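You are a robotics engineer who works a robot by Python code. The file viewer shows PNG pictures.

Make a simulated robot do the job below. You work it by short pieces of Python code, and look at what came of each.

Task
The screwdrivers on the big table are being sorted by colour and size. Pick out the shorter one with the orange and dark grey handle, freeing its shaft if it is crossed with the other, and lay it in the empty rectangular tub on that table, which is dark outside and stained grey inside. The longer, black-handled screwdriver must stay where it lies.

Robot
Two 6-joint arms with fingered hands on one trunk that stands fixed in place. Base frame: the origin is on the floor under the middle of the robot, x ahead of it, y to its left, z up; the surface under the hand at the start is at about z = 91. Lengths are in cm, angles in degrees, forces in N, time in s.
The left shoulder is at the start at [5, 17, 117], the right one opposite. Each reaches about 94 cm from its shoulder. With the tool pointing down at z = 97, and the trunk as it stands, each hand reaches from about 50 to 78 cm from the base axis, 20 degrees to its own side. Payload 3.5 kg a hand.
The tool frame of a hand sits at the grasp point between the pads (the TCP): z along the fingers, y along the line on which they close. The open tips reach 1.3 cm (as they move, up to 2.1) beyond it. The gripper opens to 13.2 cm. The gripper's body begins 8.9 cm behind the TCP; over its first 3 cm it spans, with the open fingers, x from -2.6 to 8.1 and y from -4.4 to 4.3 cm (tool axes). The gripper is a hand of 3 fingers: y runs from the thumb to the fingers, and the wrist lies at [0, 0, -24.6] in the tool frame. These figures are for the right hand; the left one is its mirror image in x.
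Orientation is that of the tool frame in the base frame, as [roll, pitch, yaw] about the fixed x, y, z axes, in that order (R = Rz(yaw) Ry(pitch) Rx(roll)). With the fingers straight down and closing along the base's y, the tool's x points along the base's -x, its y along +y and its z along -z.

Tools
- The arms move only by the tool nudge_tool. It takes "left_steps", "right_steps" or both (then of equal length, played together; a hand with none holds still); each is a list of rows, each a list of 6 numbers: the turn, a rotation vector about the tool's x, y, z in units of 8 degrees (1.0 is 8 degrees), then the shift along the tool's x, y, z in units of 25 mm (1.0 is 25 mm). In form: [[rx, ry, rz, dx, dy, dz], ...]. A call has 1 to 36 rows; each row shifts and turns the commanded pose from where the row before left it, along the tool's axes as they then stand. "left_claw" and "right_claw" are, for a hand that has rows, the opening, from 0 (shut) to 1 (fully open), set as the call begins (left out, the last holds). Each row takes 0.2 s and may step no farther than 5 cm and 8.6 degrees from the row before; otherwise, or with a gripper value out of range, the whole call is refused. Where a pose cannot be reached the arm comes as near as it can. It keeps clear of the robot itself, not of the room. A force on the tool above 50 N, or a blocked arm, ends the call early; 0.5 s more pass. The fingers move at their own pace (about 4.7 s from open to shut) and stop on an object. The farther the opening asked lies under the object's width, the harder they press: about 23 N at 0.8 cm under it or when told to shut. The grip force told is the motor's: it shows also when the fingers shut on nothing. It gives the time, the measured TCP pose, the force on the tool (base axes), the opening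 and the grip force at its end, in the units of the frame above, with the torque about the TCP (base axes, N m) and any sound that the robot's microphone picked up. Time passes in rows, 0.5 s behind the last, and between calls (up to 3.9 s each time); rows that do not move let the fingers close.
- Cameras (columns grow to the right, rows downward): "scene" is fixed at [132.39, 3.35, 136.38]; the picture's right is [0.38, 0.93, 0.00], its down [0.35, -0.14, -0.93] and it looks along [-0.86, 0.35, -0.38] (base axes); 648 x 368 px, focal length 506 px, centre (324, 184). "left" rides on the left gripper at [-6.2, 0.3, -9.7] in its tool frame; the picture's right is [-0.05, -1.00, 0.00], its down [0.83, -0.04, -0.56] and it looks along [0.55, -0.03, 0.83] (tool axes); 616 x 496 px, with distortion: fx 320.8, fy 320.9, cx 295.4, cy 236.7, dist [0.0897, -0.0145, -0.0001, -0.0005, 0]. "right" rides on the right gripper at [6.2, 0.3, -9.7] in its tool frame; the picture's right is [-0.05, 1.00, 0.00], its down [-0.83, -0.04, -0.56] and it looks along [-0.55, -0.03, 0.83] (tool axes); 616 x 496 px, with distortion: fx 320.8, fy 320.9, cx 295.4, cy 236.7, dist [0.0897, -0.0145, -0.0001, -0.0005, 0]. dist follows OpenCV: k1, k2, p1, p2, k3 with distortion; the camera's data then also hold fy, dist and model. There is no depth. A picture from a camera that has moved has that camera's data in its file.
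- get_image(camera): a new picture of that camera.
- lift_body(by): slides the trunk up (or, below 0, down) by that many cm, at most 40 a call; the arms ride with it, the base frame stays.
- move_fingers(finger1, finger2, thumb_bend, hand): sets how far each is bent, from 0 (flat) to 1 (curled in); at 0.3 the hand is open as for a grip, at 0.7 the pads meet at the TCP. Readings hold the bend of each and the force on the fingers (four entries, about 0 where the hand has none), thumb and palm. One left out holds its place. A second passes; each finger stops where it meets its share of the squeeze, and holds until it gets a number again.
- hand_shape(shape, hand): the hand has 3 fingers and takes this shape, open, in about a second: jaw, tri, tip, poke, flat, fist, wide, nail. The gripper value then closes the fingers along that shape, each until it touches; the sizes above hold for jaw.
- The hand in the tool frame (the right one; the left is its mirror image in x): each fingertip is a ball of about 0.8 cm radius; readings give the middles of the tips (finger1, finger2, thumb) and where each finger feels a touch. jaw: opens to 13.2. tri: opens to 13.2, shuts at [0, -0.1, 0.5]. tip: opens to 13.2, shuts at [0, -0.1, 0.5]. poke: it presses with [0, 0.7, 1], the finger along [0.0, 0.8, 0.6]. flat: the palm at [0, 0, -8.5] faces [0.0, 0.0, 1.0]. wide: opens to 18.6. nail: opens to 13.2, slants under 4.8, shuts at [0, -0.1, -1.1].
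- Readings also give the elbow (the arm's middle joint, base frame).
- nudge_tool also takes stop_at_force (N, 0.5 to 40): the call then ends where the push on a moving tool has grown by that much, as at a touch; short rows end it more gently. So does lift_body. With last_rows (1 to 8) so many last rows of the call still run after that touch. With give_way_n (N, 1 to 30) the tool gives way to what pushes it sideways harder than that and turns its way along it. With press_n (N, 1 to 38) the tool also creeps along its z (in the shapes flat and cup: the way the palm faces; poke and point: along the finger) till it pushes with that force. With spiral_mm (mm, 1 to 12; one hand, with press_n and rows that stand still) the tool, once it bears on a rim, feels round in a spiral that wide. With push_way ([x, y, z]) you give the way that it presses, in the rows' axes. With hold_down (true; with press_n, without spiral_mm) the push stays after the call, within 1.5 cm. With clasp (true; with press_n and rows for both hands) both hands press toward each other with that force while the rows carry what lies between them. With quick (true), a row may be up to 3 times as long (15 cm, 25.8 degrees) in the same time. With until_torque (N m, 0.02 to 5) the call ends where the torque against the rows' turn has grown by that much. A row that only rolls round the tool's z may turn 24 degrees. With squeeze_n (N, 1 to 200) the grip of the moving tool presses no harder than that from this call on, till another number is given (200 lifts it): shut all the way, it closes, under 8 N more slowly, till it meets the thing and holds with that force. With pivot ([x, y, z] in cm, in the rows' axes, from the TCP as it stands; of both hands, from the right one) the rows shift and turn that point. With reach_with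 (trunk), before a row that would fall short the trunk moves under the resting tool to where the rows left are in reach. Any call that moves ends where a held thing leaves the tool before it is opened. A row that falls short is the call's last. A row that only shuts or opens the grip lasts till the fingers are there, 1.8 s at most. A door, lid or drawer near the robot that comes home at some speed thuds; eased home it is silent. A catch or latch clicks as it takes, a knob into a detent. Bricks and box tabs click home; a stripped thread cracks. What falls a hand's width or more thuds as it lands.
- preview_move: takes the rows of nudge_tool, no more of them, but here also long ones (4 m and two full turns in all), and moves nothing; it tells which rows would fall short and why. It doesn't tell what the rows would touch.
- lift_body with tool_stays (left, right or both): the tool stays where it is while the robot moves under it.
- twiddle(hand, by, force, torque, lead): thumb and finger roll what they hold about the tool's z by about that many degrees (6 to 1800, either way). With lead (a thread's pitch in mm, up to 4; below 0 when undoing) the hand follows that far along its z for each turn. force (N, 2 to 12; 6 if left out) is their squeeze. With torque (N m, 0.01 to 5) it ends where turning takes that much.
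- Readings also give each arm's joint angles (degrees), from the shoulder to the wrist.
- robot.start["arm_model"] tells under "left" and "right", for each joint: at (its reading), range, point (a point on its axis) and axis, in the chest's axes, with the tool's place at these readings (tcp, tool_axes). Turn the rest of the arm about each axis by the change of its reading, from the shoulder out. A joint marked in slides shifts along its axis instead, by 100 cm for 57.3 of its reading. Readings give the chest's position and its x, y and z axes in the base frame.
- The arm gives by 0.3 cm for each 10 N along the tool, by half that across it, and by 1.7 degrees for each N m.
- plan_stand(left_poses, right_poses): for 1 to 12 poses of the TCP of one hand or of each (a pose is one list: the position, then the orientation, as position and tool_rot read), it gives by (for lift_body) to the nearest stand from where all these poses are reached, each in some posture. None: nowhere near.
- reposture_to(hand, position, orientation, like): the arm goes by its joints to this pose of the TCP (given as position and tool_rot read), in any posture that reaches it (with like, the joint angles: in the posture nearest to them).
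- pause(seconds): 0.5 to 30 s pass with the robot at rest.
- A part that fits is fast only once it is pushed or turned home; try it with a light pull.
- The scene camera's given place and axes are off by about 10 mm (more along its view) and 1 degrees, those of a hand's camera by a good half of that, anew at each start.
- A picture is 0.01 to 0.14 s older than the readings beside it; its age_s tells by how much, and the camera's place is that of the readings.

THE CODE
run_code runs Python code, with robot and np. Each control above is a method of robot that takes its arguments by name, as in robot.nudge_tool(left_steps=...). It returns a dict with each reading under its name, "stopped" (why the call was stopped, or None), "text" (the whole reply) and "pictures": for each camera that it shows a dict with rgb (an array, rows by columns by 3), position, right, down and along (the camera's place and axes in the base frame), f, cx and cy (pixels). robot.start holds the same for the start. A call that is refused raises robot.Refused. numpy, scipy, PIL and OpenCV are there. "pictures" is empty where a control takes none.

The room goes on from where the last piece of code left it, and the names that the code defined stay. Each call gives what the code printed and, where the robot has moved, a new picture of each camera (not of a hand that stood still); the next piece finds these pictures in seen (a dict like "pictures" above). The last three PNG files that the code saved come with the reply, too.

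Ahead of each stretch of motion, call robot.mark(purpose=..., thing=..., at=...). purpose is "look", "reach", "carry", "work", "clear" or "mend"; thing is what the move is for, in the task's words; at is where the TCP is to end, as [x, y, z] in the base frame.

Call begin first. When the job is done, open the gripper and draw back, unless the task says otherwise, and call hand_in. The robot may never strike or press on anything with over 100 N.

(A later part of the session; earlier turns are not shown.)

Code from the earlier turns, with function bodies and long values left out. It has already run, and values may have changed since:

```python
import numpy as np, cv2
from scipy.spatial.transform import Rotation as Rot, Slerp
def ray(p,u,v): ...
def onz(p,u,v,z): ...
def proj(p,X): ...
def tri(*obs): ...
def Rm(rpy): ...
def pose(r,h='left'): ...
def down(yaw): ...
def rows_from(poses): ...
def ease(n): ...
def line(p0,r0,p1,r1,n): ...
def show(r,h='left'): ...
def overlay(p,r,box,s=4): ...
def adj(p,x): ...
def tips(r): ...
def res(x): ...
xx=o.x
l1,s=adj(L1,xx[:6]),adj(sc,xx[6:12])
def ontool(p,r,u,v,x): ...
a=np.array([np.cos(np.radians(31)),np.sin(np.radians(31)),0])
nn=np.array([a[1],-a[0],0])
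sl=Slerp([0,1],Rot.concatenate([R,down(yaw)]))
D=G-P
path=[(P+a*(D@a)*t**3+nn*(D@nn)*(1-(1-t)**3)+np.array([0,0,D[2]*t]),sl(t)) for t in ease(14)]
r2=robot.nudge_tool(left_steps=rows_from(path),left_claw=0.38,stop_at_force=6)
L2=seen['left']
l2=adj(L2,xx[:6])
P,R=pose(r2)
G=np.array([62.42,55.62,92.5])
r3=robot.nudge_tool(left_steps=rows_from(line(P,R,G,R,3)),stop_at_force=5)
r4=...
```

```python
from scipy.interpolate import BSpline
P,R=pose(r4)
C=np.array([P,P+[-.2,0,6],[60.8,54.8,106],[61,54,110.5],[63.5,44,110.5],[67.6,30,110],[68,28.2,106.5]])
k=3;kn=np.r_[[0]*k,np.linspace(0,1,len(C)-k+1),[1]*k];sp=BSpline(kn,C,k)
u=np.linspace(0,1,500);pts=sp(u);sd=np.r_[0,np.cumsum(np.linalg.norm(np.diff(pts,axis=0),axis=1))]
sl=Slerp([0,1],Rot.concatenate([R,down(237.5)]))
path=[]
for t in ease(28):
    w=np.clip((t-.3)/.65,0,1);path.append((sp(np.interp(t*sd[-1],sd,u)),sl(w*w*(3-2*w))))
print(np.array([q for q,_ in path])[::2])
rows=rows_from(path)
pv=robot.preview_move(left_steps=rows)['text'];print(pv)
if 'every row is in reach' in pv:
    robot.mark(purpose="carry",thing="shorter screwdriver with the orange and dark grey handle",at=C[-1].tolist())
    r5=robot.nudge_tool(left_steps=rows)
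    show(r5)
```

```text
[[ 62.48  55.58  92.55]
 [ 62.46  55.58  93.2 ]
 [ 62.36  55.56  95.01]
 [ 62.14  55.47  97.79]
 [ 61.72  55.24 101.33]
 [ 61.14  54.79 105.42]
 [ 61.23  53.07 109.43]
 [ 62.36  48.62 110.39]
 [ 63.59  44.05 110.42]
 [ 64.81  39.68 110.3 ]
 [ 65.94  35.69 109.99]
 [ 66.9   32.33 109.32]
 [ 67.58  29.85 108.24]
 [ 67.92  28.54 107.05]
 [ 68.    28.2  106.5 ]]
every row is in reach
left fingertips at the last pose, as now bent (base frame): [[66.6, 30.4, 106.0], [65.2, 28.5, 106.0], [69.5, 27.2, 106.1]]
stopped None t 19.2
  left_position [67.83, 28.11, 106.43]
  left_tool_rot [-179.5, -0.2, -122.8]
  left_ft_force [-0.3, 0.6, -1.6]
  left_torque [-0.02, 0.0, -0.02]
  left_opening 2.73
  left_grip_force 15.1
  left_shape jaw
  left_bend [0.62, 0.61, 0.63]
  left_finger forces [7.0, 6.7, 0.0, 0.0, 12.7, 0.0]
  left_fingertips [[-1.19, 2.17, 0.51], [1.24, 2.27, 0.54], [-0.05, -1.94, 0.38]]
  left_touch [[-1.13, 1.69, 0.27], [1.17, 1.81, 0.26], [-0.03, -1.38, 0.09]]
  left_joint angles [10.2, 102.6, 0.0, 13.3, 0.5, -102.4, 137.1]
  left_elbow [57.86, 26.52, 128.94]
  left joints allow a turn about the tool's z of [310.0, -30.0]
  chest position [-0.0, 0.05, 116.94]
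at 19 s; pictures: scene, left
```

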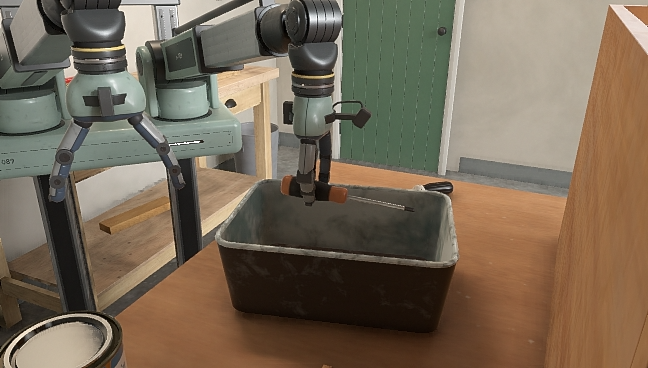

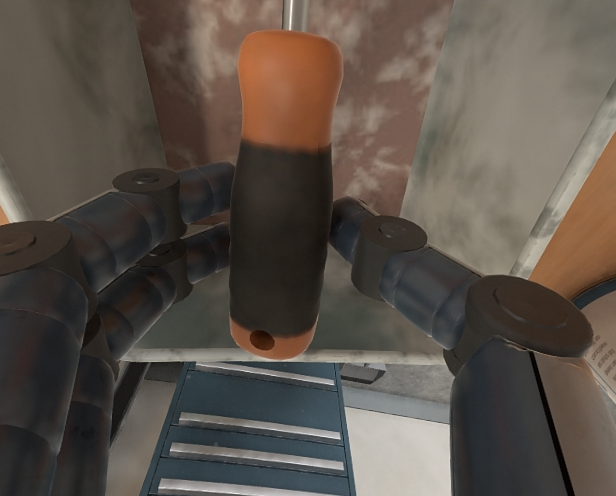

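```python
P,R=pose(r5)
robot.mark(purpose="carry",thing="shorter screwdriver with the orange and dark grey handle",at=[68,28.2,92.8])
r6=robot.nudge_tool(left_steps=rows_from(line(P,R,[68,28.2,95.2],R,9)))
show(r6)
if r6['stopped'] is None:
    P,R=pose(r6)
    r7=robot.nudge_tool(left_steps=rows_from([(P+np.array([0,0,(92.3-P[2])*t]),R) for t in np.linspace(0,1,15)]),stop_at_force=2.5)
    show(r7);print(r7['text'])
```

```text
stopped None t 21.5
  left_position [67.91, 28.26, 95.33]
  left_tool_rot [-179.5, -0.2, -122.8]
  left_ft_force [-0.7, 0.2, -0.4]
  left_torque [-0.07, 0.01, -0.01]
  left_opening 2.73
  left_grip_force 15.2
  left_shape jaw
  left_bend [0.62, 0.61, 0.63]
  left_finger forces [7.0, 6.6, 0.0, 0.0, 12.6, 0.1]
  left_fingertips [[-1.19, 2.17, 0.51], [1.24, 2.27, 0.54], [-0.05, -1.94, 0.38]]
  left_touch [[-1.14, 1.66, 0.29], [1.22, 1.75, 0.23], [0.05, -1.41, 0.08]]
  left_joint angles [10.4, 92.8, 0.0, 12.5, 0.5, -92.6, 136.8]
  left_elbow [58.0, 26.98, 119.4]
  left joints allow a turn about the tool's z of [310.0, -30.0]
  chest position [-0.0, 0.05, 116.94]
stopped stopped in row 14 (left hand): the force on the tool changed by as much as was asked; the commanded pose now lies on the row's line, as far along as the tool got t 24.7
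  left_position [67.95, 28.28, 92.77]
  left_tool_rot [-179.5, -0.2, -122.8]
  left_ft_force [-0.4, -0.2, 0.4]
  left_torque [-0.01, -0.04, 0.0]
  left_opening 2.74
  left_grip_force 14.7
  left_shape jaw
  left_bend [0.62, 0.61, 0.63]
  left_finger forces [7.8, 6.7, 0.0, 0.0, 13.4, 0.0]
  left_fingertips [[-1.19, 2.17, 0.51], [1.24, 2.27, 0.54], [-0.05, -1.94, 0.38]]
  left_touch [[-1.18, 1.64, 0.28], [1.2, 1.83, 0.35], [0.06, -1.46, 0.17]]
  left_joint angles [10.3, 90.5, 0.0, 12.5, 0.4, -90.2, 136.9]
  left_elbow [57.91, 26.75, 117.63]
  left joints allow a turn about the tool's z of [310.0, -30.0]
  chest position [-0.02, 0.05, 116.93]
time_s: 24.7
left_position: [67.95, 28.28, 92.77]
left_tool_rot: [-179.5, -0.2, -122.8]
left_ft_force: [-0.4, -0.2, 0.4]
left_torque: [-0.01, -0.04, 0.0]
left_opening: 2.74
left_grip_force: 14.7
left_shape: jaw
left_bend: [0.62, 0.61, 0.63]
left_finger forces: [7.8, 6.7, 0.0, 0.0, 13.4, 0.0]
left_fingertips: [[-1.19, 2.17, 0.51], [1.24, 2.27, 0.54], [-0.05, -1.94, 0.38]]
left_touch: [[-1.18, 1.64, 0.28], [1.2, 1.83, 0.35], [0.06, -1.46, 0.17]]
left_joint angles: [10.3, 90.5, 0.0, 12.5, 0.4, -90.2, 136.9]
left_elbow: [57.91, 26.75, 117.63]
right_position: [66.18, 1.66, 110.99]
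right_tool_rot: [-180.0, 0.0, -180.0]
right_ft_force: [0.0, -0.1, -0.1]
right_torque: [-0.04, 0.04, -0.02]
right_opening: 13.19
right_grip_force: 0.1
right_shape: jaw
right_bend: [0.3, 0.3, 0.3]
right_finger forces: [0.0, 0.0, 0.1, 0.1, 0.1, 0.1]
right_fingertips: [[1.25, 7.41, 0.56], [-1.17, 7.42, 0.52], [-0.08, -7.5, 0.4]]
right_joint angles: [-16.9, 106.3, 0.0, 14.1, 0.0, -106.3, -73.1]
right_elbow: [56.87, -1.28, 133.03]
left joints allow a turn about the tool's z of: [310.0, -30.0]
trunk travel left (down, up): [-65.5, 5.5]
chest position: [-0.02, 0.05, 116.93]
chest axes: [[1.0, 0.0, -0.0003], [0.0, 1.0, -0.0003], [0.0003, 0.0003, 1.0]]
stopped in row 14 (left hand): the force on the tool changed by as much as was asked; the commanded pose now lies on the row's line, as far along as the tool got
at 25 s; pictures: scene, left
```

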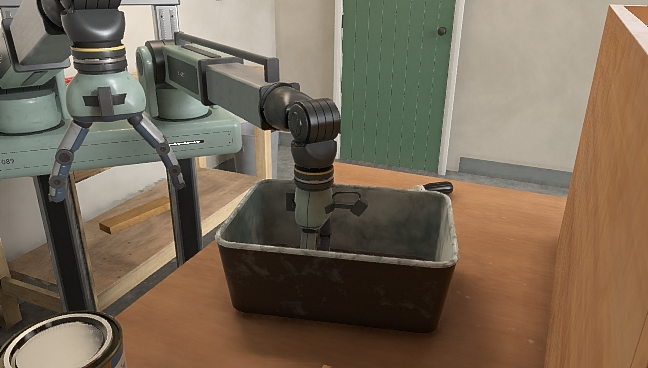

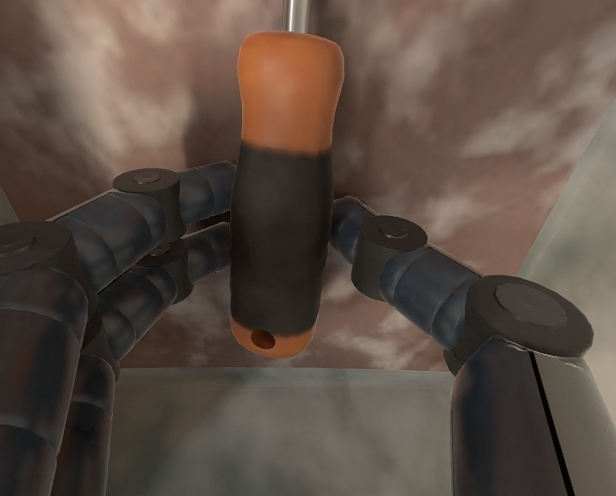

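```python
P,R=pose(r7);E=[68,28.3,114.0]
robot.mark(purpose="clear",thing="shorter screwdriver with the orange and dark grey handle",at=E)
rows=[[0]*6]*5+rows_from(line(P,R,E,R,13))
r8=robot.nudge_tool(left_steps=rows,left_claw=0.45)
show(r8);print([l for l in r8['text'].split('\n') if 'sound' in l or 'heard' in l])
```

```text
stopped None t 30.2
  left_position [68.01, 28.25, 113.97]
  left_tool_rot [-179.6, -0.1, -122.8]
  left_ft_force [-0.5, 0.7, -0.1]
  left_torque [0.0, -0.01, 0.02]
  left_opening 6.04
  left_grip_force 0.0
  left_shape jaw
  left_bend [0.52, 0.52, 0.52]
  left_finger forces [0.0, 0.1, 0.0, 0.0, 0.0, 0.0]
  left_fingertips [[-1.12, 3.87, 0.49], [1.14, 3.68, 0.43], [0.01, -3.82, 0.44]]
  left_joint angles [10.2, 108.8, 0.0, 14.6, 0.4, -108.6, 137.1]
  left_elbow [58.8, 26.31, 135.44]
  left joints allow a turn about the tool's z of [310.0, -30.0]
  chest position [-0.01, 0.05, 116.94]
[]
at 30 s; pictures: scene, left
```

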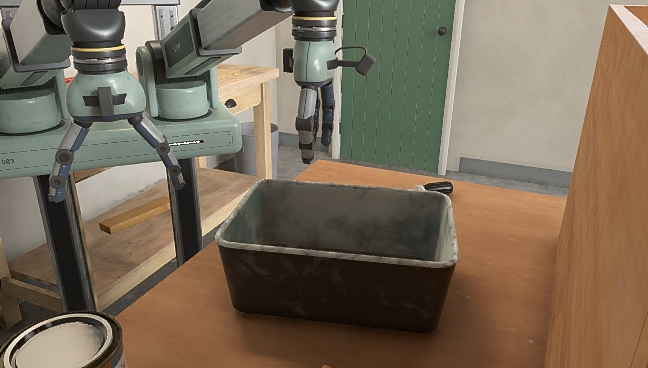

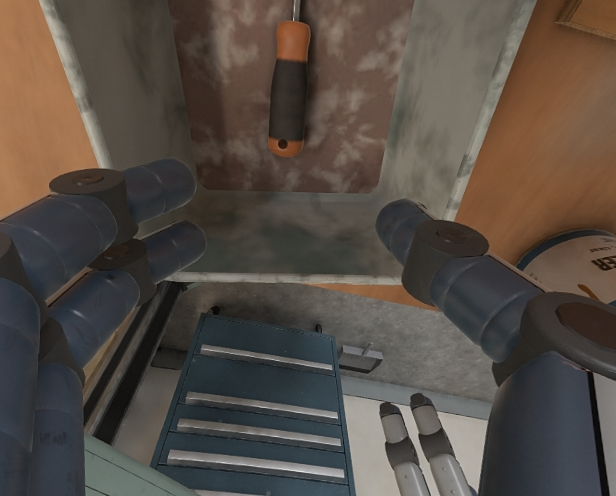

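Request:
hand_in()

```text
Handed in.
```

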